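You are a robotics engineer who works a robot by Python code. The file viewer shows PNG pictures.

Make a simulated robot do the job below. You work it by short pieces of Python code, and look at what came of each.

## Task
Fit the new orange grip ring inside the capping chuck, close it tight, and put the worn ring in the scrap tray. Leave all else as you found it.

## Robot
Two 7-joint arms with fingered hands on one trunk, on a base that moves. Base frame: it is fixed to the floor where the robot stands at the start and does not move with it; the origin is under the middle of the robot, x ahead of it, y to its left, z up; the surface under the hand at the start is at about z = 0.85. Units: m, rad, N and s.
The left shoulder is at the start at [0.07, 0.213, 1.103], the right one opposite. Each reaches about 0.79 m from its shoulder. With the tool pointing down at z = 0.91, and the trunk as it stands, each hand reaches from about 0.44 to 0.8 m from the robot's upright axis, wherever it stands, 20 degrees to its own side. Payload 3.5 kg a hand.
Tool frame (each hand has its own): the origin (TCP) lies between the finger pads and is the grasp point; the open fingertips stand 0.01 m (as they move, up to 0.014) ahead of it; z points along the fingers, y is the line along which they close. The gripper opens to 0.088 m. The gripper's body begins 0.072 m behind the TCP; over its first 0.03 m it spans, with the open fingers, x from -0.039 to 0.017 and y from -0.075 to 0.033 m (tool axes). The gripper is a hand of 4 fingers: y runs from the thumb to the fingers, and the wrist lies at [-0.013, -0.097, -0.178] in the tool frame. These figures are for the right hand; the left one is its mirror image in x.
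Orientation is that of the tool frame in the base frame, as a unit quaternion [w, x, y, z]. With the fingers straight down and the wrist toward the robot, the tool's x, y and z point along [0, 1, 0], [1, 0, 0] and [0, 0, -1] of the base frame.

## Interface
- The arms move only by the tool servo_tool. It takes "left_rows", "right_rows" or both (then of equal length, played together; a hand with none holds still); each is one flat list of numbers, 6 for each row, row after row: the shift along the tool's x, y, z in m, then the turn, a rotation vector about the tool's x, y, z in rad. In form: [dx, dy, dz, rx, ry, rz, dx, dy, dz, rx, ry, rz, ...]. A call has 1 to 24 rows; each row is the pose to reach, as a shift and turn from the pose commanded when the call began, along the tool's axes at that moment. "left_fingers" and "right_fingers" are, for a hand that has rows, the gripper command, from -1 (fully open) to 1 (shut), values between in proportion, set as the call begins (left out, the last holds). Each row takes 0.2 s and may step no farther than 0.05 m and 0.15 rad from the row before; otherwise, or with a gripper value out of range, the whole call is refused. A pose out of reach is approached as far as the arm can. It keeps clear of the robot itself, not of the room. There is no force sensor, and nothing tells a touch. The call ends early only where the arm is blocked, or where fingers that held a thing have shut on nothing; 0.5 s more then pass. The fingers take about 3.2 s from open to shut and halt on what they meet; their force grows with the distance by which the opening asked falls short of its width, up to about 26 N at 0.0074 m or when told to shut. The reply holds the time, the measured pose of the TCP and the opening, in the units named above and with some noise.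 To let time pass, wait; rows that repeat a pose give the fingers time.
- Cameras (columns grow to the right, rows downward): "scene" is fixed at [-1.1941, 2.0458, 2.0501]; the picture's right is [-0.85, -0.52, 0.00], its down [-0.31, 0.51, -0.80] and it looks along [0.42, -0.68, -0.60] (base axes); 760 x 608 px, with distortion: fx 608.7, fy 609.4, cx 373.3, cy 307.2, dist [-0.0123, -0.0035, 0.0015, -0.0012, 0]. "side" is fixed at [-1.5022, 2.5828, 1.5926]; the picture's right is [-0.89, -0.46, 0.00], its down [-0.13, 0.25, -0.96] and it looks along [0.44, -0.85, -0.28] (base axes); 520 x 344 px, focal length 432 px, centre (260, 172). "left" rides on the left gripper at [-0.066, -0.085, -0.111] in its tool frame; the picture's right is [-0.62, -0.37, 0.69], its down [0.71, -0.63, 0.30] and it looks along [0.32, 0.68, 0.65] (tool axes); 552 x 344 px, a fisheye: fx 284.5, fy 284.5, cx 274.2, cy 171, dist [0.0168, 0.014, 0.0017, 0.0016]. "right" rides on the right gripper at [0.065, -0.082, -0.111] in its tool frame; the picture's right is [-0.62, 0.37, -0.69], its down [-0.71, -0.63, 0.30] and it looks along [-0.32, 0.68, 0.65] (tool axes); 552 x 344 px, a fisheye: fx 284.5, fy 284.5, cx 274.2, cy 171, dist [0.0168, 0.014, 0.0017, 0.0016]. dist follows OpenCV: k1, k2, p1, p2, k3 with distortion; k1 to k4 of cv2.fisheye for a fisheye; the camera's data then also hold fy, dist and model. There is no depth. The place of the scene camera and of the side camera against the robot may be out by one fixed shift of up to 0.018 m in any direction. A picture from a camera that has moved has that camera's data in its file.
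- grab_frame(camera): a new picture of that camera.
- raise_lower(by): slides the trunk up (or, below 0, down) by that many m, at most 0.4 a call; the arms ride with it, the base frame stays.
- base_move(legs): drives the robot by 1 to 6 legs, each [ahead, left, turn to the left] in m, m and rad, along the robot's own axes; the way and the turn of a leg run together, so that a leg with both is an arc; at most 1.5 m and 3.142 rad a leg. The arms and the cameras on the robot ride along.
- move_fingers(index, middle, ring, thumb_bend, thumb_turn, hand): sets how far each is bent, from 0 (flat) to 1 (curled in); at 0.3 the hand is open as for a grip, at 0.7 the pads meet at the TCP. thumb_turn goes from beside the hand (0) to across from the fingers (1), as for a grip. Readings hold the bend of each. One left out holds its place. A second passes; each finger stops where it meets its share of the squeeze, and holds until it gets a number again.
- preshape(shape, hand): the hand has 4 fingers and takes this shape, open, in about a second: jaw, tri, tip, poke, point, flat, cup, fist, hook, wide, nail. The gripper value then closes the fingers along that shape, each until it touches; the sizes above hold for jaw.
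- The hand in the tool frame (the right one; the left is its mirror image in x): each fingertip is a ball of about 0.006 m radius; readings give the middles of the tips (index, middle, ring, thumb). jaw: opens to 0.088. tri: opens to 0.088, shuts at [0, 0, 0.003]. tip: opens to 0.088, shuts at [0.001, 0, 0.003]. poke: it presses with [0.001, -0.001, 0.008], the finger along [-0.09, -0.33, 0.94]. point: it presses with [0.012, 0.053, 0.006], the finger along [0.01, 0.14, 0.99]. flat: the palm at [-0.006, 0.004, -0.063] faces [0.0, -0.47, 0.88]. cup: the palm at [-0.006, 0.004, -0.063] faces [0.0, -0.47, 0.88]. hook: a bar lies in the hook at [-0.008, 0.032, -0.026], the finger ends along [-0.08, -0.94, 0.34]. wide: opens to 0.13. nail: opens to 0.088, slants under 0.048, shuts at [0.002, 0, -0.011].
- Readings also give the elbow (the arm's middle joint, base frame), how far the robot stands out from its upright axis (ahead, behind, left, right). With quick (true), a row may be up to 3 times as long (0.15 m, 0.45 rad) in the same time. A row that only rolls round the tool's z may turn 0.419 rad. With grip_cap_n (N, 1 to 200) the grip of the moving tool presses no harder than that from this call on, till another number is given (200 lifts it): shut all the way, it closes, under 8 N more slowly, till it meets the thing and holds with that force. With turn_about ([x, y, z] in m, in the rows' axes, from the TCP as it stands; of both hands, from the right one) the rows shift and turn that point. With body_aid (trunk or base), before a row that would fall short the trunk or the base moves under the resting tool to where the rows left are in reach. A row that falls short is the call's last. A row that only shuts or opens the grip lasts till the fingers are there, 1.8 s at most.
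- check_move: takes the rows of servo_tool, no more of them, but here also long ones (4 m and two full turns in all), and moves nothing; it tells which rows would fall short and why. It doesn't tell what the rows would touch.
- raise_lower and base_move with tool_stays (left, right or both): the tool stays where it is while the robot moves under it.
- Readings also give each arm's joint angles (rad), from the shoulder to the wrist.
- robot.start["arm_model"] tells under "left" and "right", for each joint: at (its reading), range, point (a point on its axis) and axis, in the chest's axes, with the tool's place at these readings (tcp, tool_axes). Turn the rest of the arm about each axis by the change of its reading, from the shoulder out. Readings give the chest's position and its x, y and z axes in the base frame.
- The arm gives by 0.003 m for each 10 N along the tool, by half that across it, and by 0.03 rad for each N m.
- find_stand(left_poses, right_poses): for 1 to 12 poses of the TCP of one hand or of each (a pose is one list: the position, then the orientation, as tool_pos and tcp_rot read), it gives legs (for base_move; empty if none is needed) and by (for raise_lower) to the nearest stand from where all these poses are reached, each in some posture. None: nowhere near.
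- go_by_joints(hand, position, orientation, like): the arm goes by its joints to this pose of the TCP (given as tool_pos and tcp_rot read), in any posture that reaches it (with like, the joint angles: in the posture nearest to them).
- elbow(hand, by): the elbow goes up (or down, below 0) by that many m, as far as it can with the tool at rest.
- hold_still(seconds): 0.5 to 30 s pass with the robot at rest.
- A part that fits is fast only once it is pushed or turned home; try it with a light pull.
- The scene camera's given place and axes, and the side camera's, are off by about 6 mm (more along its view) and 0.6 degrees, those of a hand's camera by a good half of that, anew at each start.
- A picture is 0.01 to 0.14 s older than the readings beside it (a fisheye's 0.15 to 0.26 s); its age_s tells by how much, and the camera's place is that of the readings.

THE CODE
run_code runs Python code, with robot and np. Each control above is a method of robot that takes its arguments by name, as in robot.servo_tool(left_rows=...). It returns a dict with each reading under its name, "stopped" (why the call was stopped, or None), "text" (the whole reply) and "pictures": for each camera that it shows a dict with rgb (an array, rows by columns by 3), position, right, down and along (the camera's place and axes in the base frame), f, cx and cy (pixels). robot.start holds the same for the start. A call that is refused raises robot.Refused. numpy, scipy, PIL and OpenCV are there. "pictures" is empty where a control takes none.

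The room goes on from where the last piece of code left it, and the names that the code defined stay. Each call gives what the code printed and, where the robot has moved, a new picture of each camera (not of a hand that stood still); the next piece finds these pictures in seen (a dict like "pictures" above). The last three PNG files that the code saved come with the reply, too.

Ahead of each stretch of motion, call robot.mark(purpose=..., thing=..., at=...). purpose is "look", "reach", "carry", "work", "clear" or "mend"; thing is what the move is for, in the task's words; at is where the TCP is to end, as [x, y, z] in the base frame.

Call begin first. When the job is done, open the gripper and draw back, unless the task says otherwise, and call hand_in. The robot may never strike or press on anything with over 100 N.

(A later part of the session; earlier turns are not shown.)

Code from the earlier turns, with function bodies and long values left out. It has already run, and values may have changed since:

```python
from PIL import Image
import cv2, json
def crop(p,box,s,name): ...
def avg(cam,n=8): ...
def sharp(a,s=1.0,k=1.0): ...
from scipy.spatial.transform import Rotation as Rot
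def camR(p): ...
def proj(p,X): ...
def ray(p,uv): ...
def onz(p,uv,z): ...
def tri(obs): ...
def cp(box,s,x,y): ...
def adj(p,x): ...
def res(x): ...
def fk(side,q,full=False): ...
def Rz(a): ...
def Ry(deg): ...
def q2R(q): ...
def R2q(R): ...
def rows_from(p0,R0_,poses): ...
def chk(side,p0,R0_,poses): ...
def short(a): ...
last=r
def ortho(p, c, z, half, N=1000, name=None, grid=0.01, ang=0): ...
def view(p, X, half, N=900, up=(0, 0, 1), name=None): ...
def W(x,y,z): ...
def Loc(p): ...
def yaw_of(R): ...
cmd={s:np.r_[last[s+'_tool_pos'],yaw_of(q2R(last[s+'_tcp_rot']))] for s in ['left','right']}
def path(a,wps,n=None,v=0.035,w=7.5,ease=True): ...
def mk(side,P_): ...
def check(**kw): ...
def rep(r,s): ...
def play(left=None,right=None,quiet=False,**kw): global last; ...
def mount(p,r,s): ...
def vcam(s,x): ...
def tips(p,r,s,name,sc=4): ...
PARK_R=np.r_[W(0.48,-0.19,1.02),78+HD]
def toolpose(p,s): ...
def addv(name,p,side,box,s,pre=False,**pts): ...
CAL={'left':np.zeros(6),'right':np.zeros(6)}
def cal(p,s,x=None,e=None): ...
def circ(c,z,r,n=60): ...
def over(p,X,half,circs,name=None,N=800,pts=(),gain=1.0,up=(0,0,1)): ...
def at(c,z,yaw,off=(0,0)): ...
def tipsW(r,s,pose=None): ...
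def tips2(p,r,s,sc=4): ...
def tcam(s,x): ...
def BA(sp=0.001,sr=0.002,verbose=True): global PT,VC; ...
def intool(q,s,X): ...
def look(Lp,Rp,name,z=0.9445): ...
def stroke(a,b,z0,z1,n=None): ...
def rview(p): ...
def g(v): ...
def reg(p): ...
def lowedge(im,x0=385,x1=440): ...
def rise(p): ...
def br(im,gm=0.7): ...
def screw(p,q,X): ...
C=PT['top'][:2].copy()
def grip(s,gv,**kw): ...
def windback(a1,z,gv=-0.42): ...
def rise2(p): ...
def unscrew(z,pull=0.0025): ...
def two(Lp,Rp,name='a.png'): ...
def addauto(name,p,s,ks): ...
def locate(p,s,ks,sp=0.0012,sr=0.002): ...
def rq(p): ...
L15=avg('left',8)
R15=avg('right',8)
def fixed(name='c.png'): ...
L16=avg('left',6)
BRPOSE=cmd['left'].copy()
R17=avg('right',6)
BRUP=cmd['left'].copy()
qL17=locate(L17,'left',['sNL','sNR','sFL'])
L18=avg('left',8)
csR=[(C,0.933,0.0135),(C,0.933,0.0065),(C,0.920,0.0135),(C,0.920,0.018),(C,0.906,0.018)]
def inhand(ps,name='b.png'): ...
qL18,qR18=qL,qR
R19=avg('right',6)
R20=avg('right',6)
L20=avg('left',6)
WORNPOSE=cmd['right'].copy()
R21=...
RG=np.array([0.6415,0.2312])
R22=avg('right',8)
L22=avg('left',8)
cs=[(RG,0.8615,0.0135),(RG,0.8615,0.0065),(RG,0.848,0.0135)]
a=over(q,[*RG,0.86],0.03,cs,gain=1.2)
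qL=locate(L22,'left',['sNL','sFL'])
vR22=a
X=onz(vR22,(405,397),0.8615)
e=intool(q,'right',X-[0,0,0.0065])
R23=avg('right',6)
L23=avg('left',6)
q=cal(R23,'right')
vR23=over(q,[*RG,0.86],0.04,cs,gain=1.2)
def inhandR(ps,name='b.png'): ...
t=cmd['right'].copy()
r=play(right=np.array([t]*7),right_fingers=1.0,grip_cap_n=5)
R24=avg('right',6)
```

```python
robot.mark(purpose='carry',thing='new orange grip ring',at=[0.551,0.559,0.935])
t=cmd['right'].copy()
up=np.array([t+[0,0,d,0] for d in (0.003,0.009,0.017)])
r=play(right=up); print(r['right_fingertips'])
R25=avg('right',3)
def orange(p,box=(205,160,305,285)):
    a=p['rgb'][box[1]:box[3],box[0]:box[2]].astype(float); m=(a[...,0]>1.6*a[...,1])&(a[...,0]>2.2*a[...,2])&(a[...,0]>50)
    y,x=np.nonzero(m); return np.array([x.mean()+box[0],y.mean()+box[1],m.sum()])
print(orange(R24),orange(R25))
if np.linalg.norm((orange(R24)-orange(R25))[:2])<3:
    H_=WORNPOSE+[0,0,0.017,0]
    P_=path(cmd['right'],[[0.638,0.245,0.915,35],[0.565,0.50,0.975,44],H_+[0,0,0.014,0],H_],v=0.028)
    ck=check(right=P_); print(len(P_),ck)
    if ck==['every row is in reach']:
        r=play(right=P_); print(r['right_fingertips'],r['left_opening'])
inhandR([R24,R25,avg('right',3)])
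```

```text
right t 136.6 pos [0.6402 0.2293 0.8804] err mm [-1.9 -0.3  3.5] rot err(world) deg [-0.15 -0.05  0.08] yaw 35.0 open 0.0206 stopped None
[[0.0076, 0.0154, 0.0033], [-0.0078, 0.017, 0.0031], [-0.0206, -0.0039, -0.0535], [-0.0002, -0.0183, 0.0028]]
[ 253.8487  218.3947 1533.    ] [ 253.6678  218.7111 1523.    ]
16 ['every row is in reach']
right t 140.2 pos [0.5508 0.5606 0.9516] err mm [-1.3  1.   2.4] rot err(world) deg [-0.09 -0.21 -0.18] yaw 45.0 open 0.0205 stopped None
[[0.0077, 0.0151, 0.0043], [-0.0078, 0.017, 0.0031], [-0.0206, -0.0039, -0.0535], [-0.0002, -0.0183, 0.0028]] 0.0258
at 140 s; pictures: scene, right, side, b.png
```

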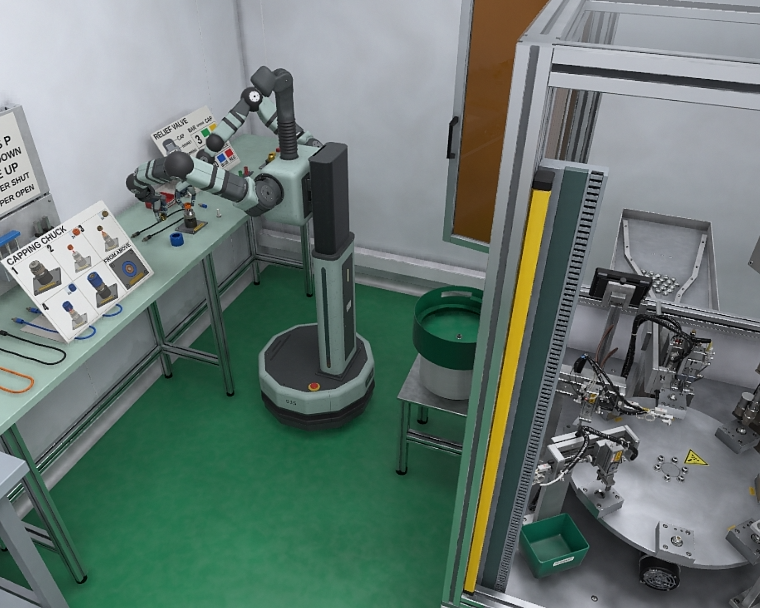

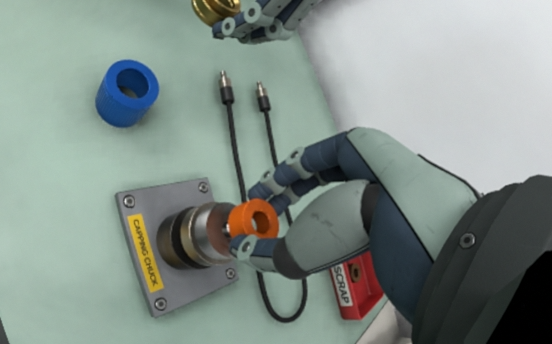

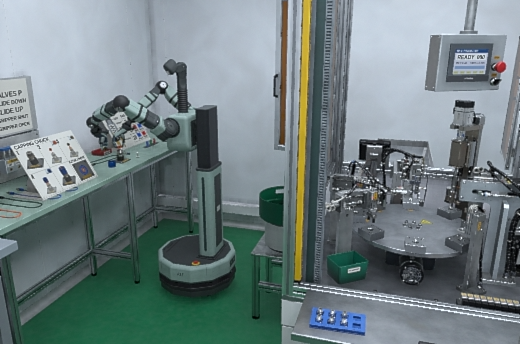

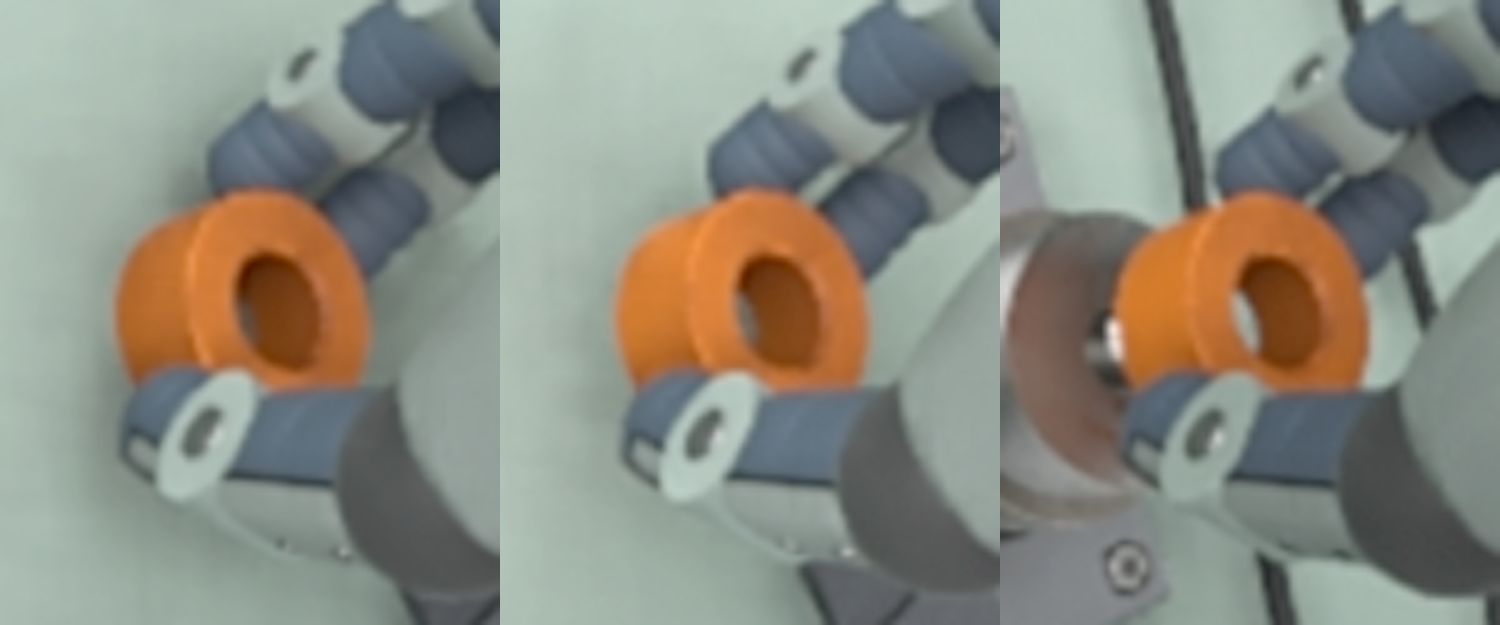

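```python
R26=avg('right',8); L26=avg('left',8)
qL=locate(L26,'left',['sNL','sFL']); qR=locate(R26,'right',['sNL','sNR','sFL'])
print('axis in right tool',intool(qR,'right',[*C,0.927]),toolpose(R26,'right')[0])
cs=[(C,0.949,0.0135),(C,0.949,0.0065),(C,0.936,0.0135),(C,0.9205,0.018)]
vL=over(qL,[*C,0.935],0.035,cs,gain=1.3); vR=over(qR,[*C,0.935],0.035,cs,gain=1.3)
Image.fromarray(np.hstack([vL['im'],vR['im']])).save('a.png')
```

```text
locate [-0.1 -0.1  0.9  1.1 -0.2 -0.2] [-0.3 -0.1  0.2  0.1]
locate [ 0.   0.1  1.3 -0.5  1.2  2.6] [-0.3 -0.5  0.5  0.3 -0.2  0.1]
axis in right tool [-0.0005 -0.0013  0.0263] [0.5511 0.5591 0.9507]
at 140 s; pictures: a.png
```

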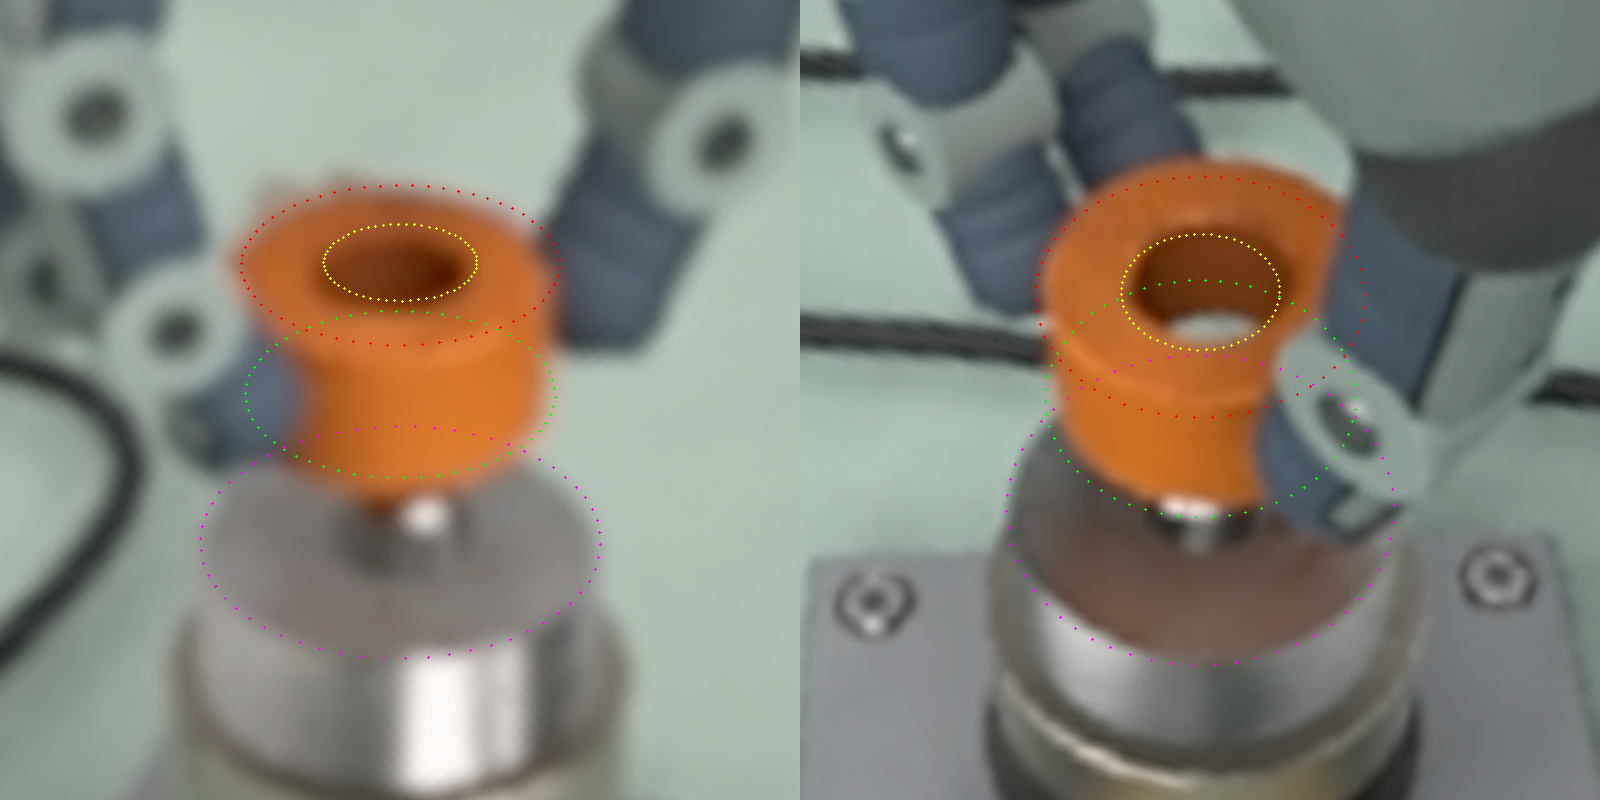

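```python
X,e=tri([(vL,(392,271)),(vR,(413,277))]); print(X,e)
X0,e0=tri([(view(qL18,[*C,0.935],0.045,800),(403,411)),(view(qR18,[*C,0.935],0.045,800),(402,409))]); print('worn was',X0,e0,C)
d=(X0[:2]+C)/2-X[:2]; print('shift',d,'drop',X[2]-X0[2])
t=cmd['right'].copy(); t[:2]+=d; ZSEAT=t[2]-(X[2]-X0[2])
r=play(right=np.array([t+[0,0,-0.004,0],t+[0,0,-0.007,0],t+[0,0,-0.008,0]]))
R27=avg('right',6); L27=avg('left',6)
qL=locate(L27,'left',['sNL','sFL']); qR=locate(R27,'right',['sNL','sNR','sFL'])
z=X[2]-0.008; cs=[(C,z,0.0135),(C,z,0.0065),(C,z-0.013,0.0135),(C,0.9205,0.018)]
vL=over(qL,[*C,0.93],0.035,cs,gain=1.3); vR=over(qR,[*C,0.93],0.035,cs,gain=1.3)
Image.fromarray(np.hstack([vL['im'],vR['im']])).save('a.png'); print(orange(R26),orange(R27),intool(qR,'right',[*C,0.927]))
```

```text
[0.5517 0.5584 0.9479] [0.0007, 0.0007]
worn was [0.5499 0.5589 0.9335] [0.0001, 0.0001] [0.55   0.5591]
shift [-0.0018  0.0006] drop 0.01435802912818096
right t 141.1 pos [0.5492 0.5599 0.9443] err mm [-1.1 -0.4  3.1] rot err(world) deg [ 0.02 -0.26 -0.18] yaw 45.0 open 0.0205 stopped None
locate [-0.2 -0.5  0.7  1.3 -0.2 -0.1] [-0.2  0.   0.2 -0. ]
locate [ 0.3  1.1  1.6 -1.5  1.7  1. ] [-0.1 -0.4  0.3  0.2 -0.3  0.1]
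[ 253.3401  218.9901 1520.    ] [ 248.3157  220.2913 1888.    ] [-0.0018 -0.0003  0.0172]
at 141 s; pictures: scene, right, side, a.png
```

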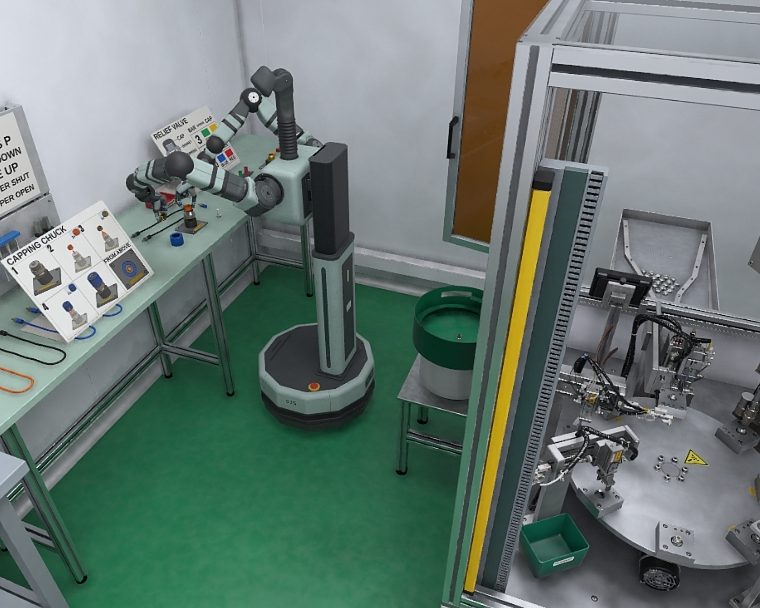

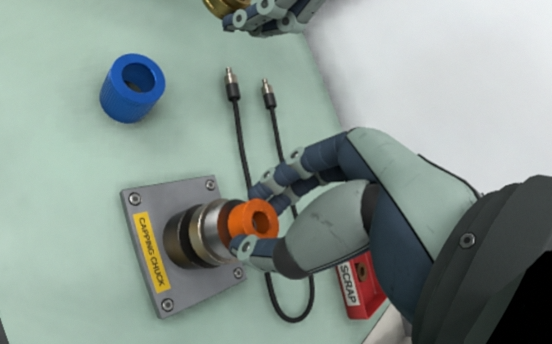

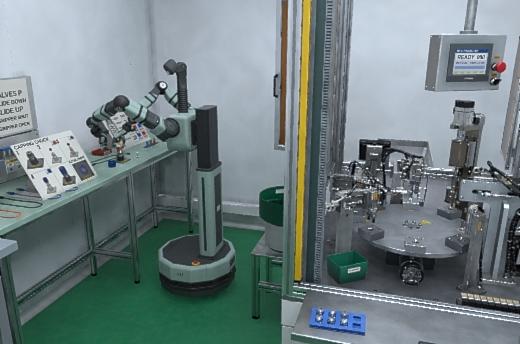

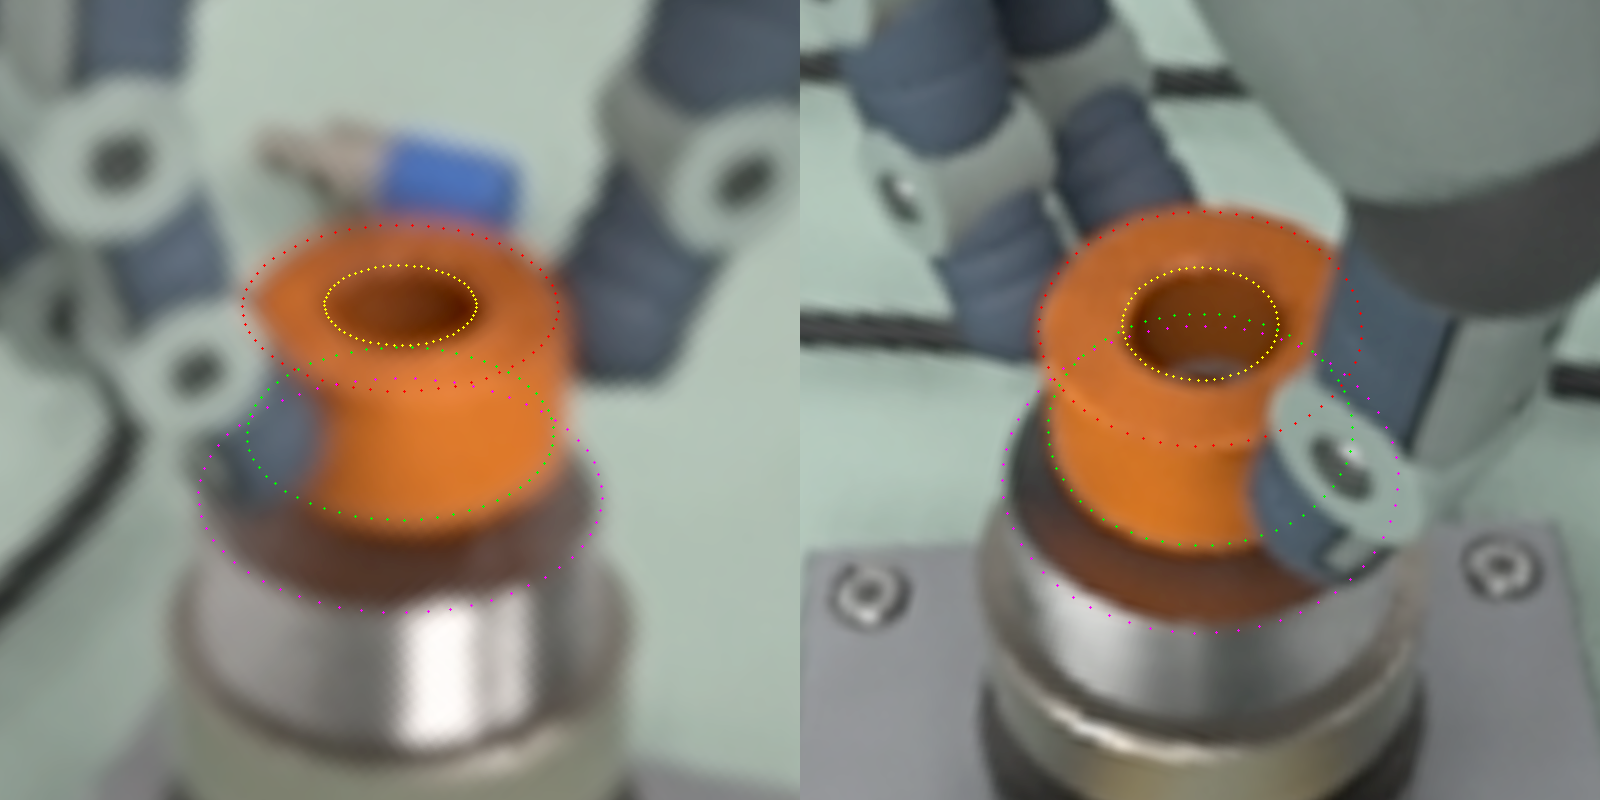

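```python
X,e=tri([(vL,(409,308)),(vR,(406,324))]); print(X,e)
d=(X0[:2]+C)/2-X[:2]
t=cmd['right'].copy(); t[:2]+=0.8*d; dz=X[2]-X0[2]+0.001; print(d,dz)
r=play(right=np.array([t+[0,0,-dz*u,0] for u in (0.2,0.5,0.8,1)])); print(r['right_fingertips'])
R28=avg('right',6); L28=avg('left',6)
qL=locate(L28,'left',['sNL','sFL']); qR=locate(R28,'right',['sNL','sNR','sFL'])
csR=[(C,0.9335,0.0135),(C,0.9335,0.0065),(C,0.9205,0.0135),(C,0.9205,0.018)]
vL=over(qL,[*C,0.93],0.035,csR,gain=1.3); vR=over(qR,[*C,0.93],0.035,csR,gain=1.3)
Image.fromarray(np.hstack([vL['im'],vR['im']])).save('a.png'); print(intool(qR,'right',[*C,0.927])); inhandR([R26,R27,R28])
```

```text
[0.5497 0.5586 0.9396] [0.0003, 0.0003]
[0.0003 0.0004] 0.007117510448546359
right t 142.4 pos [0.5498 0.5611 0.9359] err mm [-0.8  0.5  1.9] rot err(world) deg [-0.32  0.13 -0.03] yaw 45.0 open 0.0213 stopped None
[[0.0061, 0.0148, 0.0027], [-0.0078, 0.017, 0.0031], [-0.0206, -0.0039, -0.0535], [-0.001, -0.0186, 0.0032]]
locate [-0.1  0.1  0.2  0.6 -0.5 -0.6] [-0.3  0.1  0.3 -0.1]
locate [ 0.6 -0.   0.7 -0.5  1.3  1.8] [-0.1 -0.3  0.1  0.2 -0.1 -0. ]
[-0.0026 -0.0005  0.0106]
at 142 s; pictures: scene, right, side, a.png, b.png
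```

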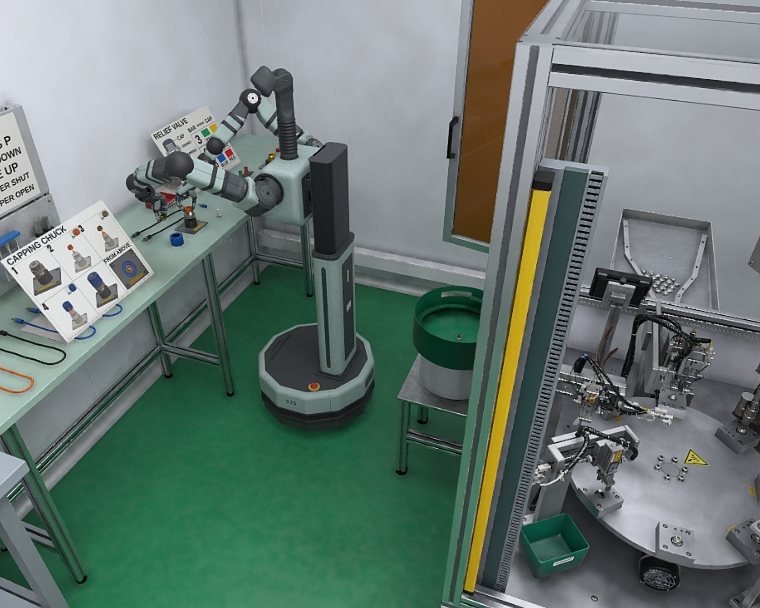

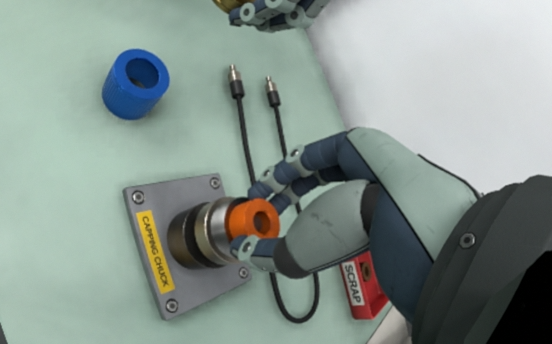

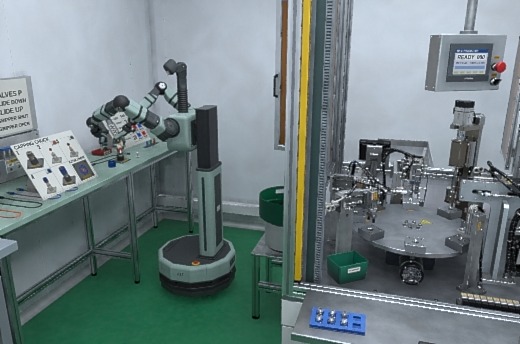

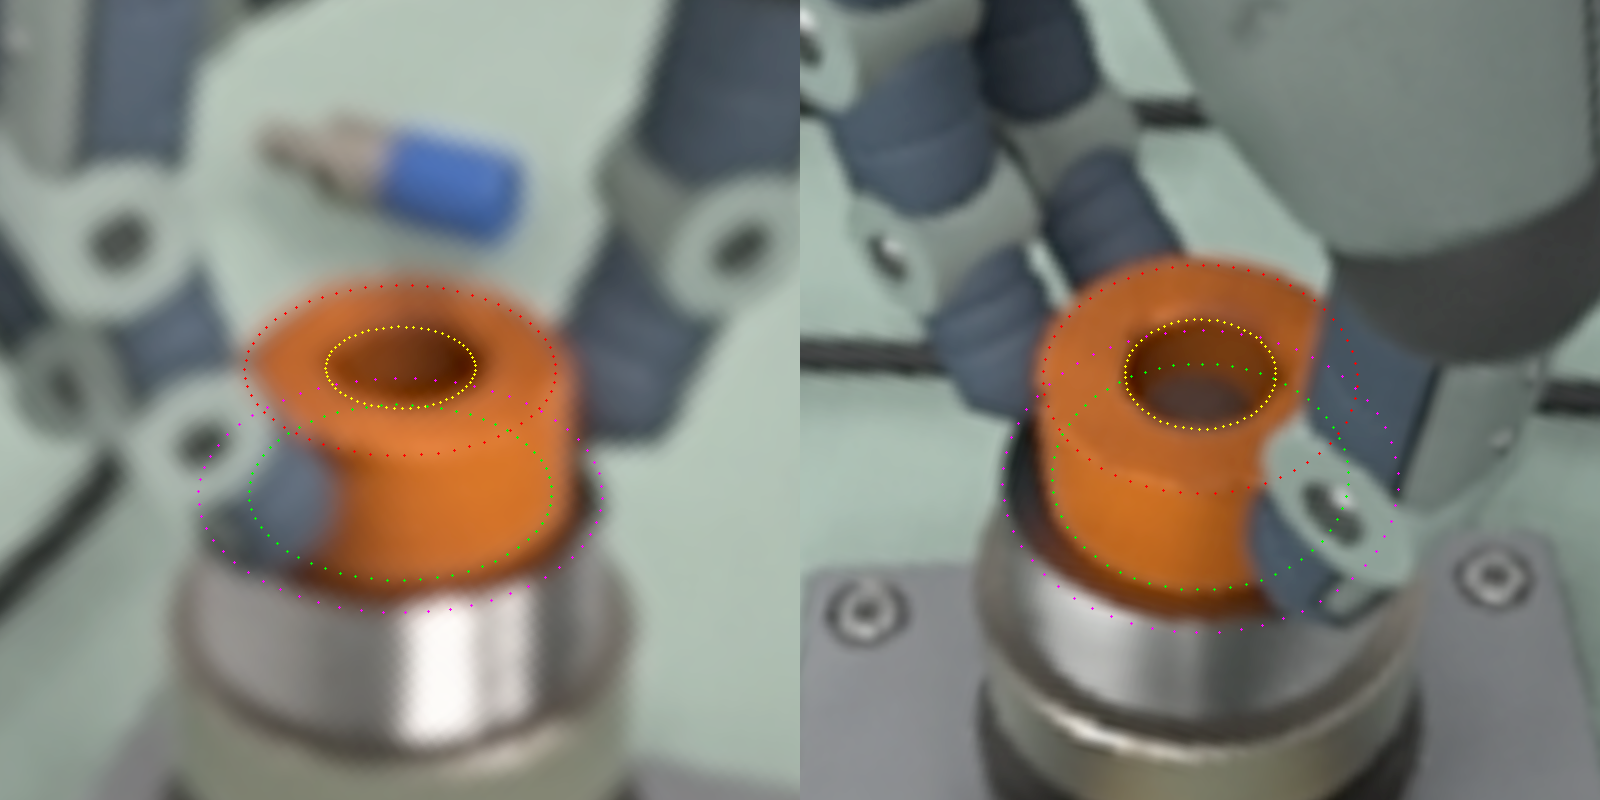

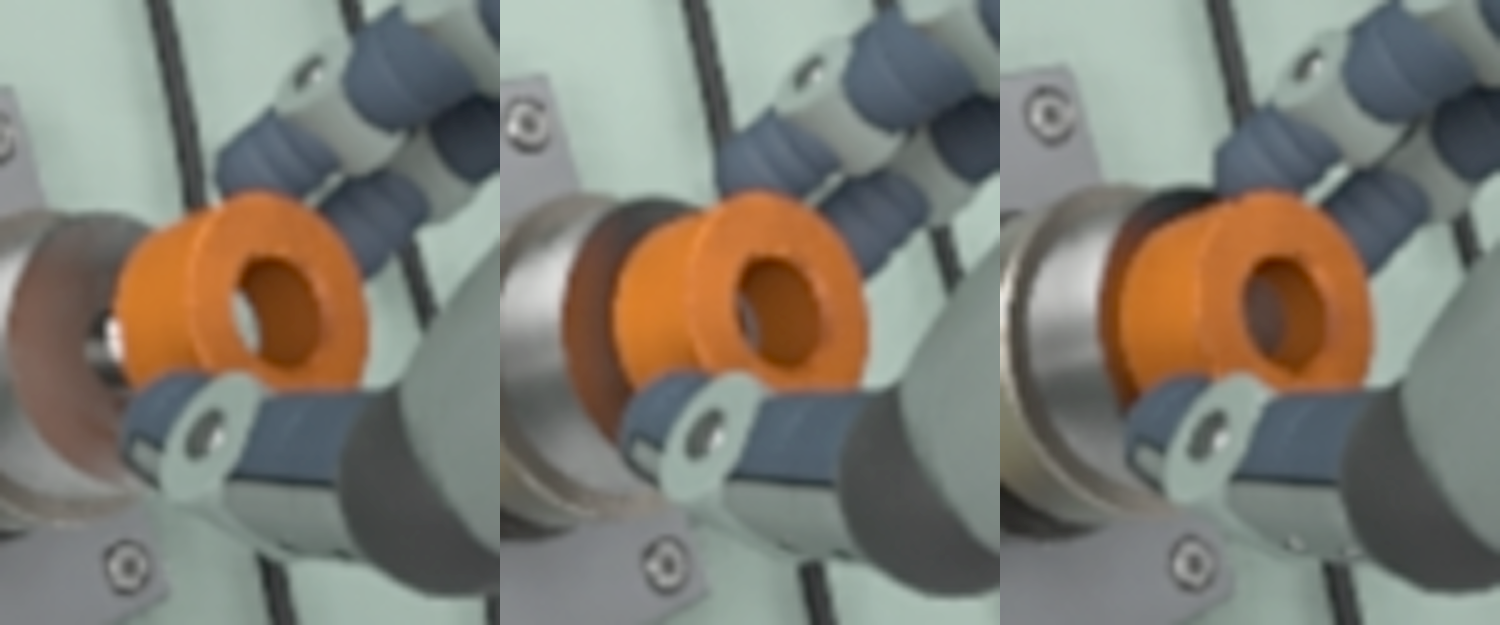

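```python
def tview(p,s):
    q=tcam(s,CAL[s]); q['rgb']=p['rgb']; return q
def rel(qo,qh,s):
    # camera qo expressed in the tool frame of hand s whose camera is qh
    t=tcam(s,CAL[s]); Rwt=camR(t).T@camR(qh); q=dict(qo); q['position']=intool(qh,s,qo['position'])
    q['right'],q['down'],q['along']=camR(qo)@Rwt.T; return q
def ring3(x,h,r,n=72):
    R=Rot.from_rotvec([x[3],x[4],0]).as_matrix(); return x[:3]+circ((0,0),h,r,n)@R.T
BM=[(0,0.0128),(0.0055,0.0173),(0.0175,0.0168)]
def ov3(q,x,model,c=(0,-0.003,0.006),half=0.03,N=750,gain=1.2):
    v=view(q,c,half,N,up=(0,0,-1)); im=br(v['rgb'],1/gain).copy()
    for (h,r),col in zip(model,[(255,0,0),(0,0,255),(255,0,255),(0,255,255),(255,255,255)]):
        for uv in proj(v,ring3(x,h,r)): cv2.circle(im,(int(round(uv[0])),int(round(uv[1]))),1,col,-1)
    v['im']=im; return v
qL15=locate(L15,'left',['sNL','sNR','sFL'])
x15=np.r_[intool(qL15,'left',[0.5506,0.5582,0.946]),0,0]; print(x15)
Image.fromarray(np.hstack([ov3(tview(L15,'left'),x15,BM)['im'],ov3(rel(rq(R15),qL15,'left'),x15,BM)['im']])).save('a.png')
xb=np.array([0.0005,-0.004,-0.003,-0.15,0])
v1=ov3(tview(L28,'left'),xb,BM); v2=ov3(rel(qR18,qL18,'left'),xb,BM); v3=ov3(rel(rq(R17),qL17,'left'),xb,BM)
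Image.fromarray(np.hstack([v1['im'],v2['im']])).save('b.png'); Image.fromarray(v3['im']).save('c.png')
```

```text
locate [-1.6  0.4  6.   0.4  0.3  0.3] [ 0.2 -0.3 -0.8 -0.3  0.5  0.7]
[ 0.0018 -0.0003 -0.0049  0.      0.    ]
at 142 s; pictures: a.png, b.png, c.png
```

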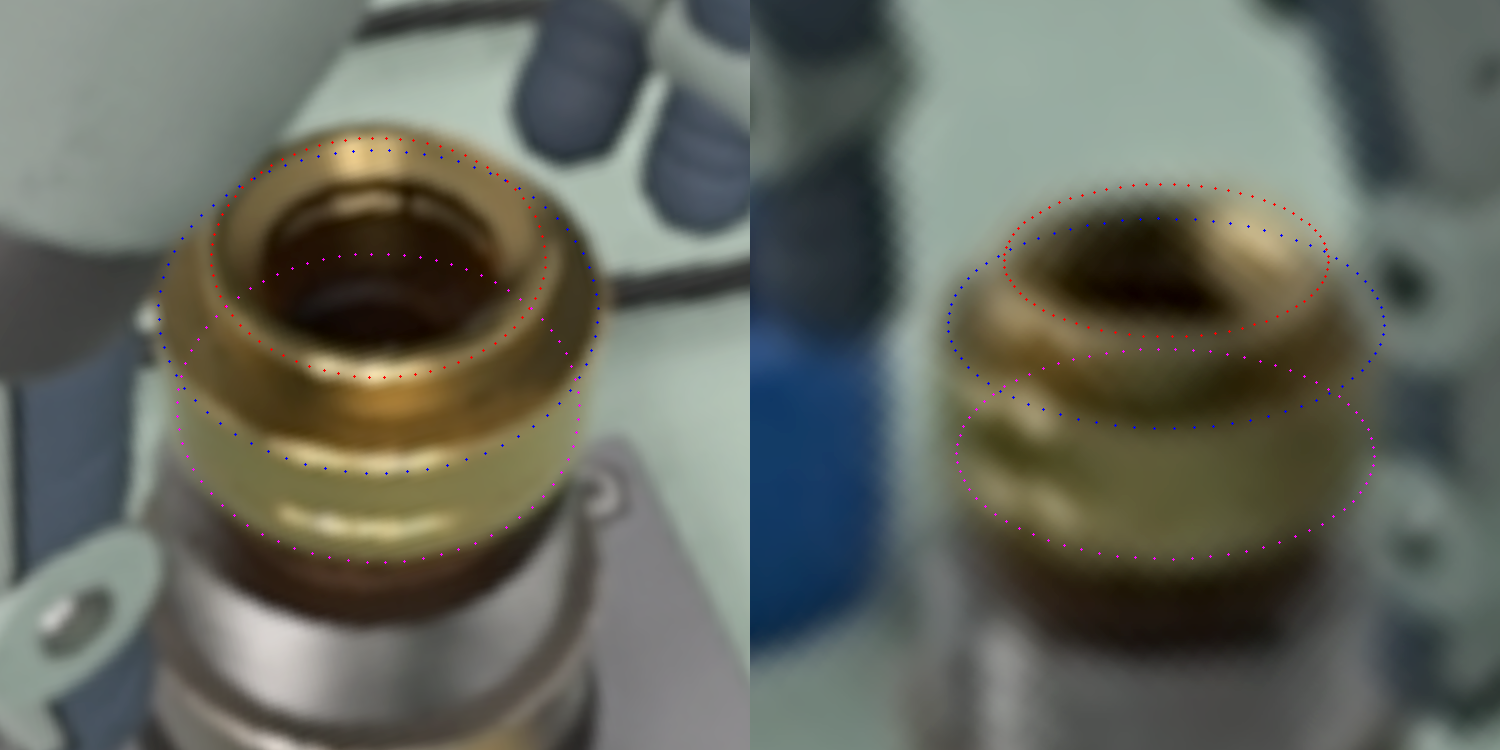

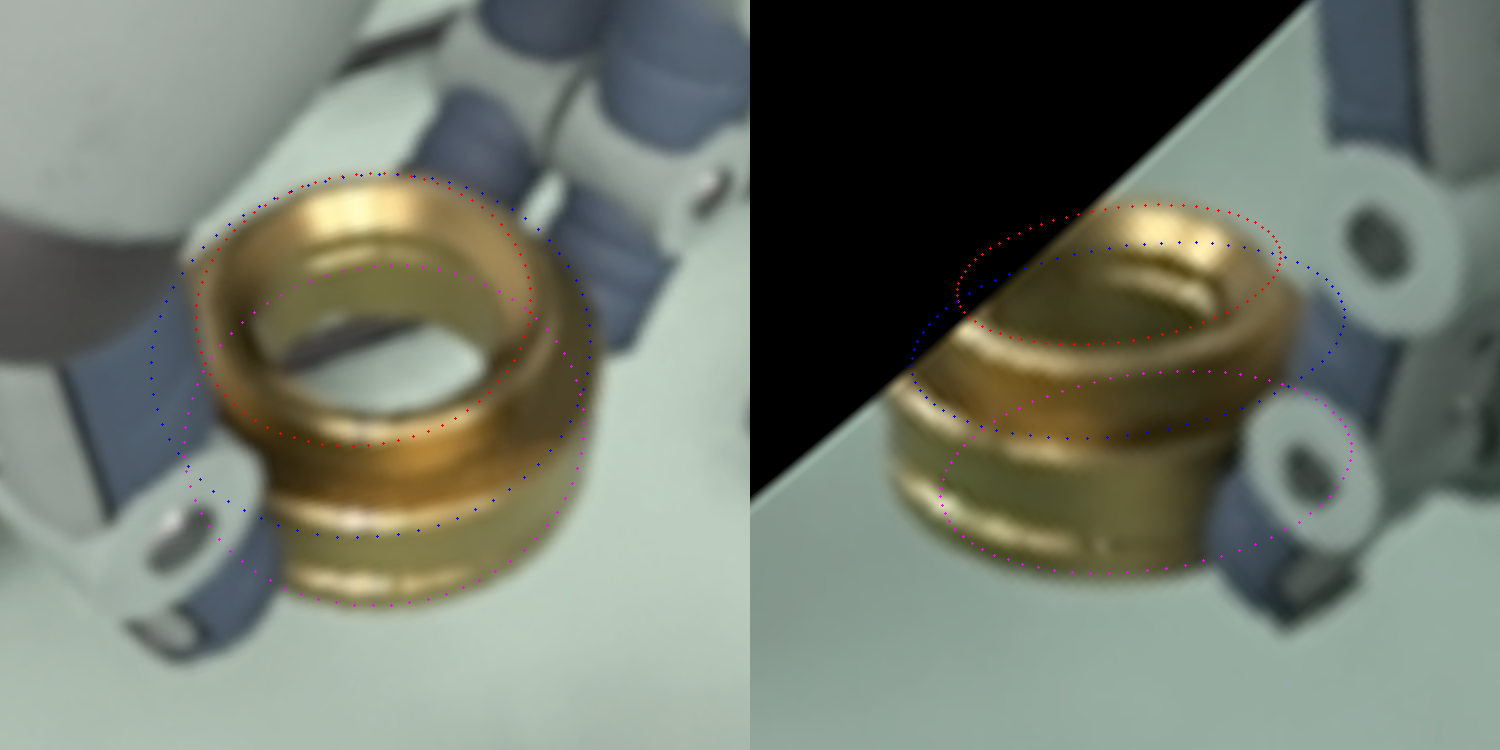

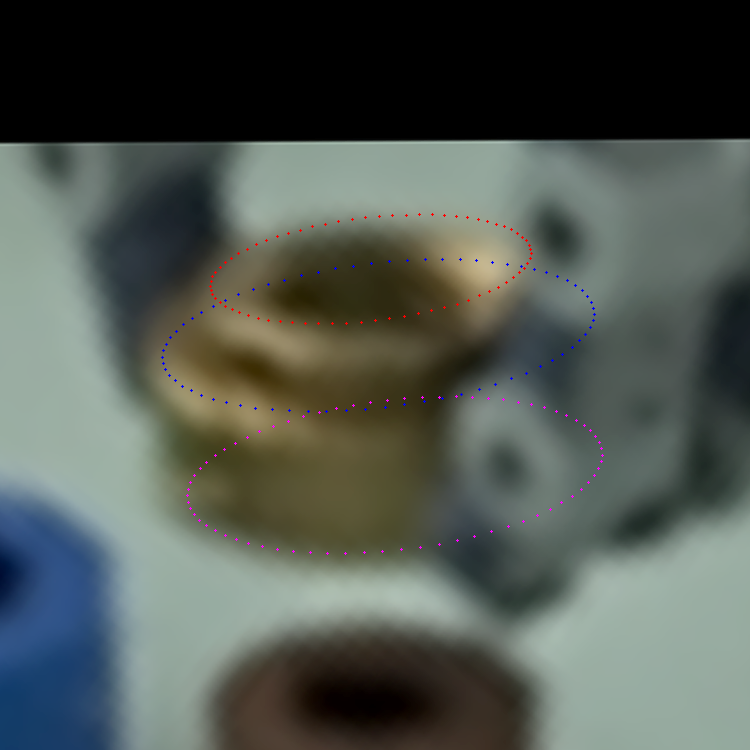

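```python
robot.mark(purpose='clear',thing='new orange grip ring',at=[float(x) for x in PARK_R[:3]])
grip('right',0.05)
t=cmd['right'].copy()
pr_=path(t,[t+[0,0,0.028,0],[0.556,0.53,0.985,48],PARK_R],v=0.024)
HB=np.r_[BRUP[:2],BRPOSE[2]+0.014,-45]
pl_=path(cmd['left'],[HB+[-0.002,0.014,0.012,-2],HB],n=10)
pl_=np.vstack([[cmd['left']]]*6+[pl_]); n=max(len(pl_),len(pr_))
pad=lambda A,n: np.vstack([A]+[A[-1:]]*(n-len(A)))
pl_,pr_=pad(pl_,n),pad(pr_,n)
ck=check(left=pl_,right=pr_); print(n,ck,np.linalg.norm(pl_[:,:3]-pr_[:,:3],axis=1).min(),pr_[:4])
robot.mark(purpose='carry',thing='brass piece',at=[0.553,0.557,0.944])
if ck==['every row is in reach']:
    r=play(left=pl_,right=pr_); print(r['left_fingertips'])
```

```text
right t 143.8 pos [0.5494 0.562  0.9352] err mm [-1.2  1.4  1.2] rot err(world) deg [-0.38  0.28 -0.18] yaw 45.0 open 0.0401 stopped None
   tips [[0.0084, 0.0254, 0.0036], [-0.007, 0.0266, 0.0031], [-0.021, -0.0063, -0.0468], [0.0007, -0.0265, 0.0035]] [0.51, 0.51, 0.96, 0.52, 1.0]
16 ['every row is in reach'] 0.14643167095314913 [[ 0.5506  0.5606  0.9467 45.    ]
 [ 0.5508  0.5593  0.9665 45.1162]
 [ 0.5542  0.5398  0.9811 46.9635]
 [ 0.558   0.5192  0.9883 49.2622]]
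left t 147.9 pos [0.5546 0.5573 0.9574] err mm [ 0.8 -1.3  1.9] rot err(world) deg [-0.09  0.21 -0.33] yaw -45.0 open 0.0266 stopped None
right t 147.9 pos [0.6074 0.2898 1.0219] err mm [-0.3 -0.3  1.9] rot err(world) deg [ 0.    0.23 -0.26] yaw 88.9 open 0.0414 stopped None
[[-0.0069, 0.017, 0.003], [0.0073, 0.0156, 0.0027], [0.0205, -0.003, -0.0542], [-0.0018, -0.024, 0.0027]]
at 148 s; pictures: scene, right, left, side
```

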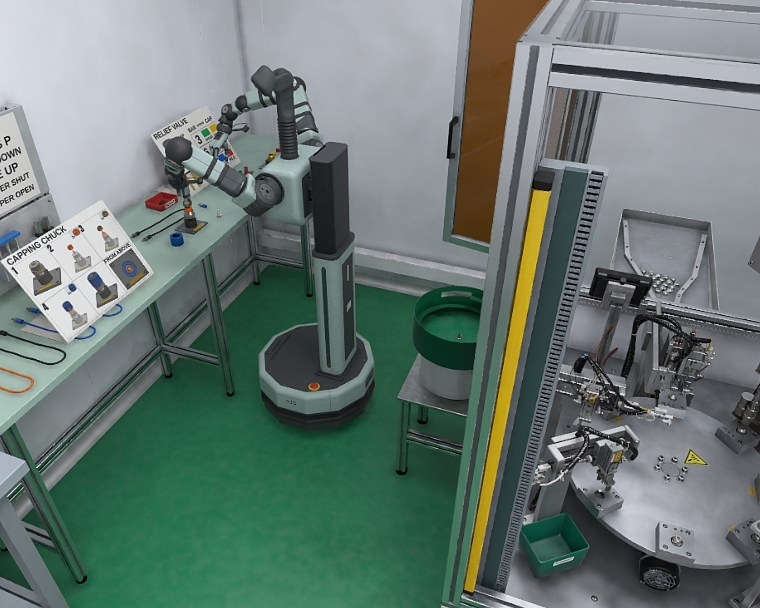

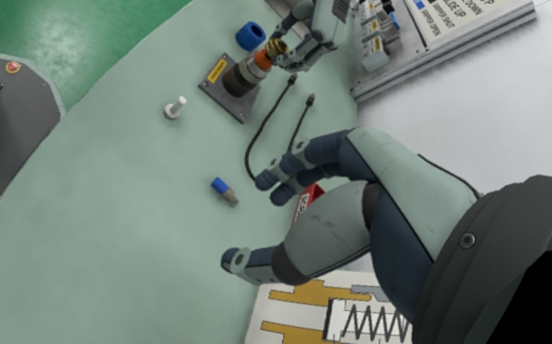

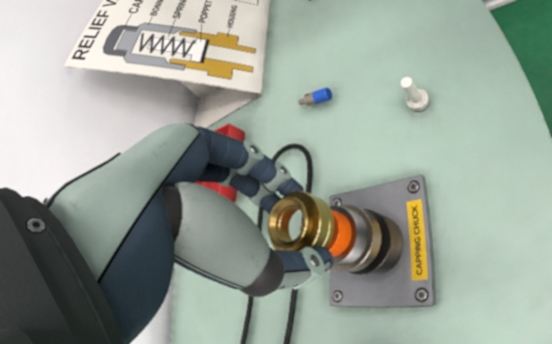

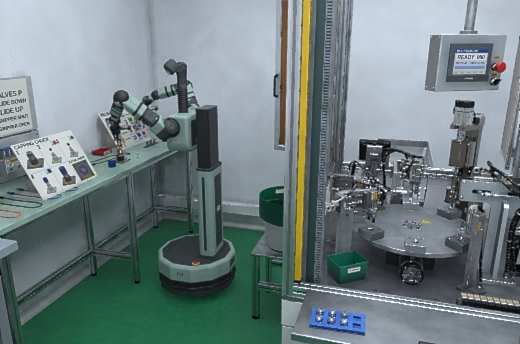

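```python
L29=avg('left',8); R29=avg('right',8)
qL=locate(L29,'left',['sNL','sNR','sFL']); qR=rq(R29); print(reg(R29)[1],intool(qL,'left',[*C,0.935]))
def csb(dz): return [(C,0.946+dz,0.0128),(C,0.9405+dz,0.0173),(C,0.9285+dz,0.0168),(C,0.9335,0.0135),(C,0.9205,0.0135),(C,0.9205,0.018)]
vL=over(qL,[*C,0.94],0.035,csb(0.014),gain=1.3); vR=over(qR,[*C,0.94],0.035,csb(0.014),gain=1.3)
Image.fromarray(np.hstack([vL['im'],vR['im']])).save('a.png')
Image.fromarray(np.hstack([over(q,[*C,0.926],0.035,csb(0),gain=1.3)['im'] for q in (qL15,rq(R15))])).save('b.png')
```

```text
locate [-2.3  0.9  3.5 -0.7 -1.2  1.1] [ 0.1  0.2 -0.7 -0.5  0.5  0.4]
[  6.8499 -17.0326] [-0.0003 -0.0037  0.0226]
at 148 s; pictures: a.png, b.png
```

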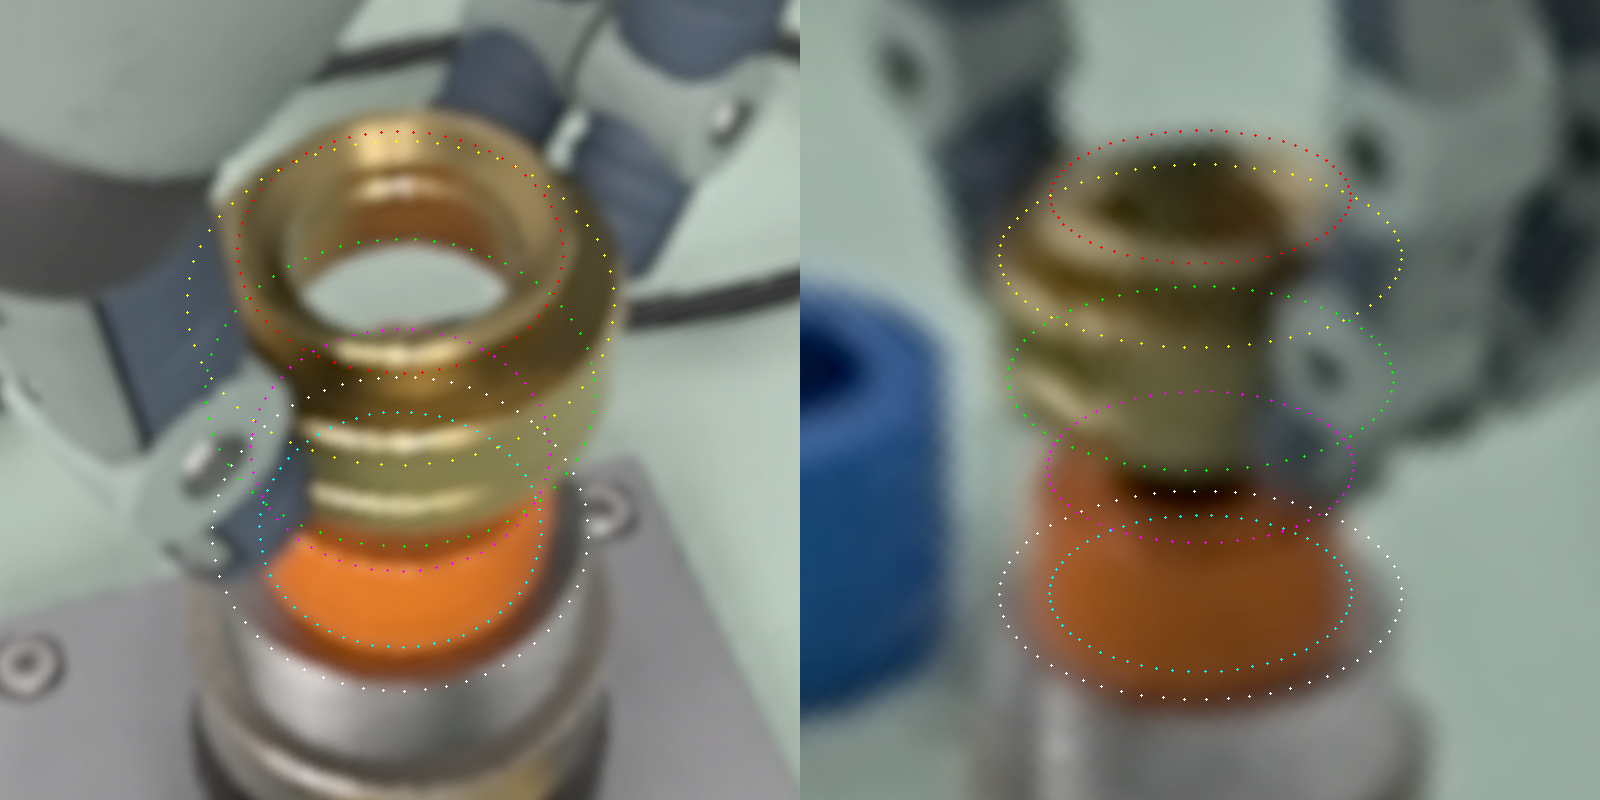

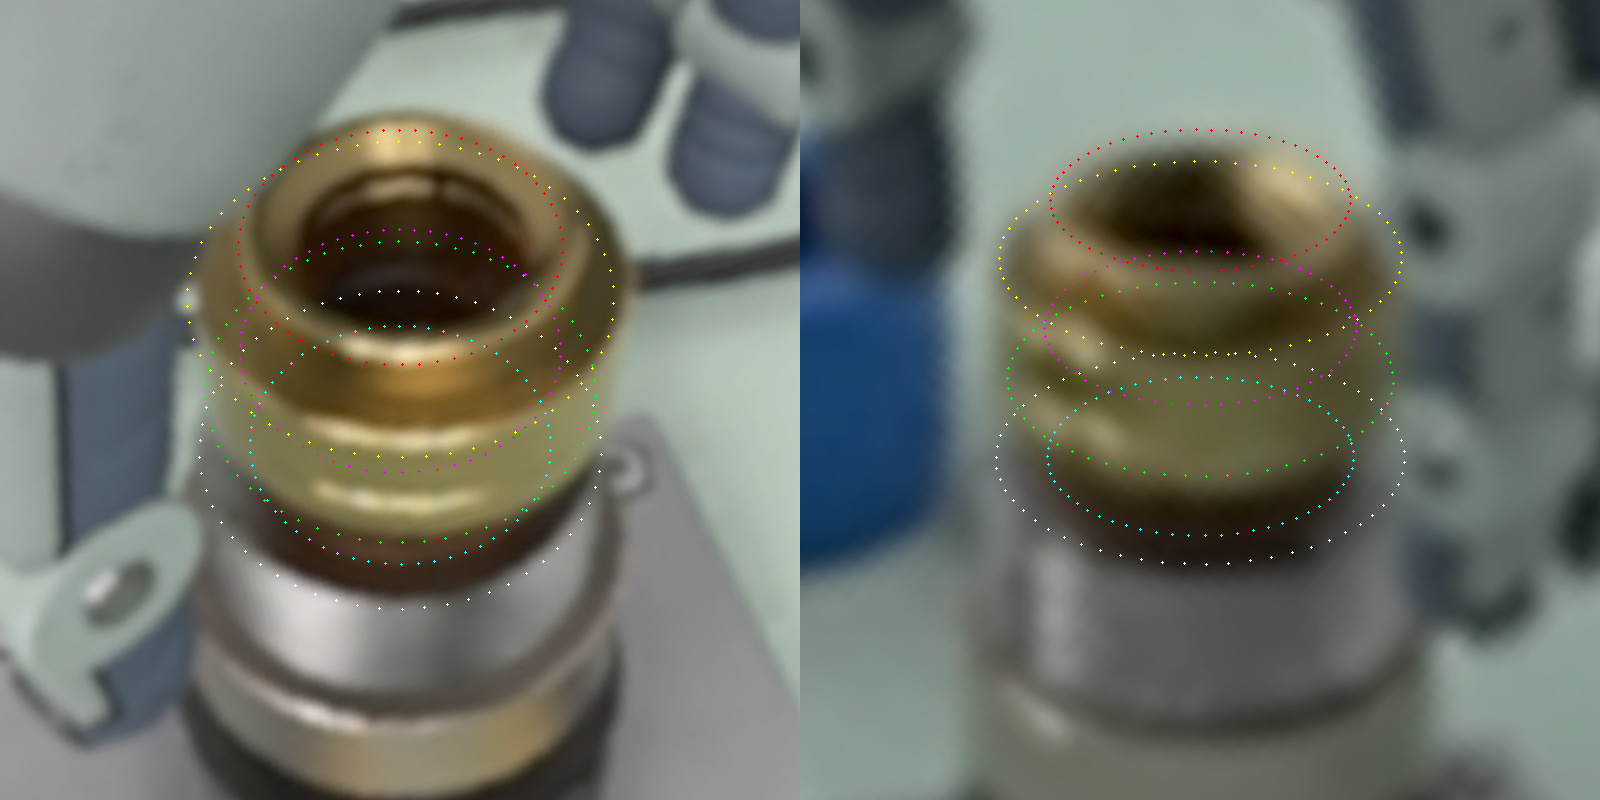

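```python
t=cmd['left'].copy(); t[:2]+=[-0.0009,0.0004]
r=play(left=np.array([t+[0,0,-d,0] for d in (0.003,0.007,0.010,0.0125,0.0145)])); print(r['left_fingertips'])
L30=avg('left',6); R30=avg('right',6)
qL=locate(L30,'left',['sNL','sNR','sFL']); qR=rq(R30); print(intool(qL,'left',[*C,0.935]))
Image.fromarray(np.hstack([over(q,[*C,0.926],0.035,csb(0),gain=1.3)['im'] for q in (qL,qR)])).save('a.png'); inhand([L16,L29,L30])
```

```text
left t 149.3 pos [0.5527 0.558  0.9405] err mm [-0.2 -1.  -0.5] rot err(world) deg [-0.19  0.17 -0.33] yaw -45.0 open 0.0264 stopped None
[[-0.007, 0.0178, 0.004], [0.0073, 0.0156, 0.0027], [0.0205, -0.003, -0.0542], [-0.001, -0.0241, 0.0023]]
locate [-1.5  0.7  5.7 -0.   0.8  0.7] [ 0.2 -0.  -0.9 -0.4  0.6  0.6]
[ 0.0003 -0.0024  0.0094]
at 149 s; pictures: scene, left, side, a.png, b.png
```

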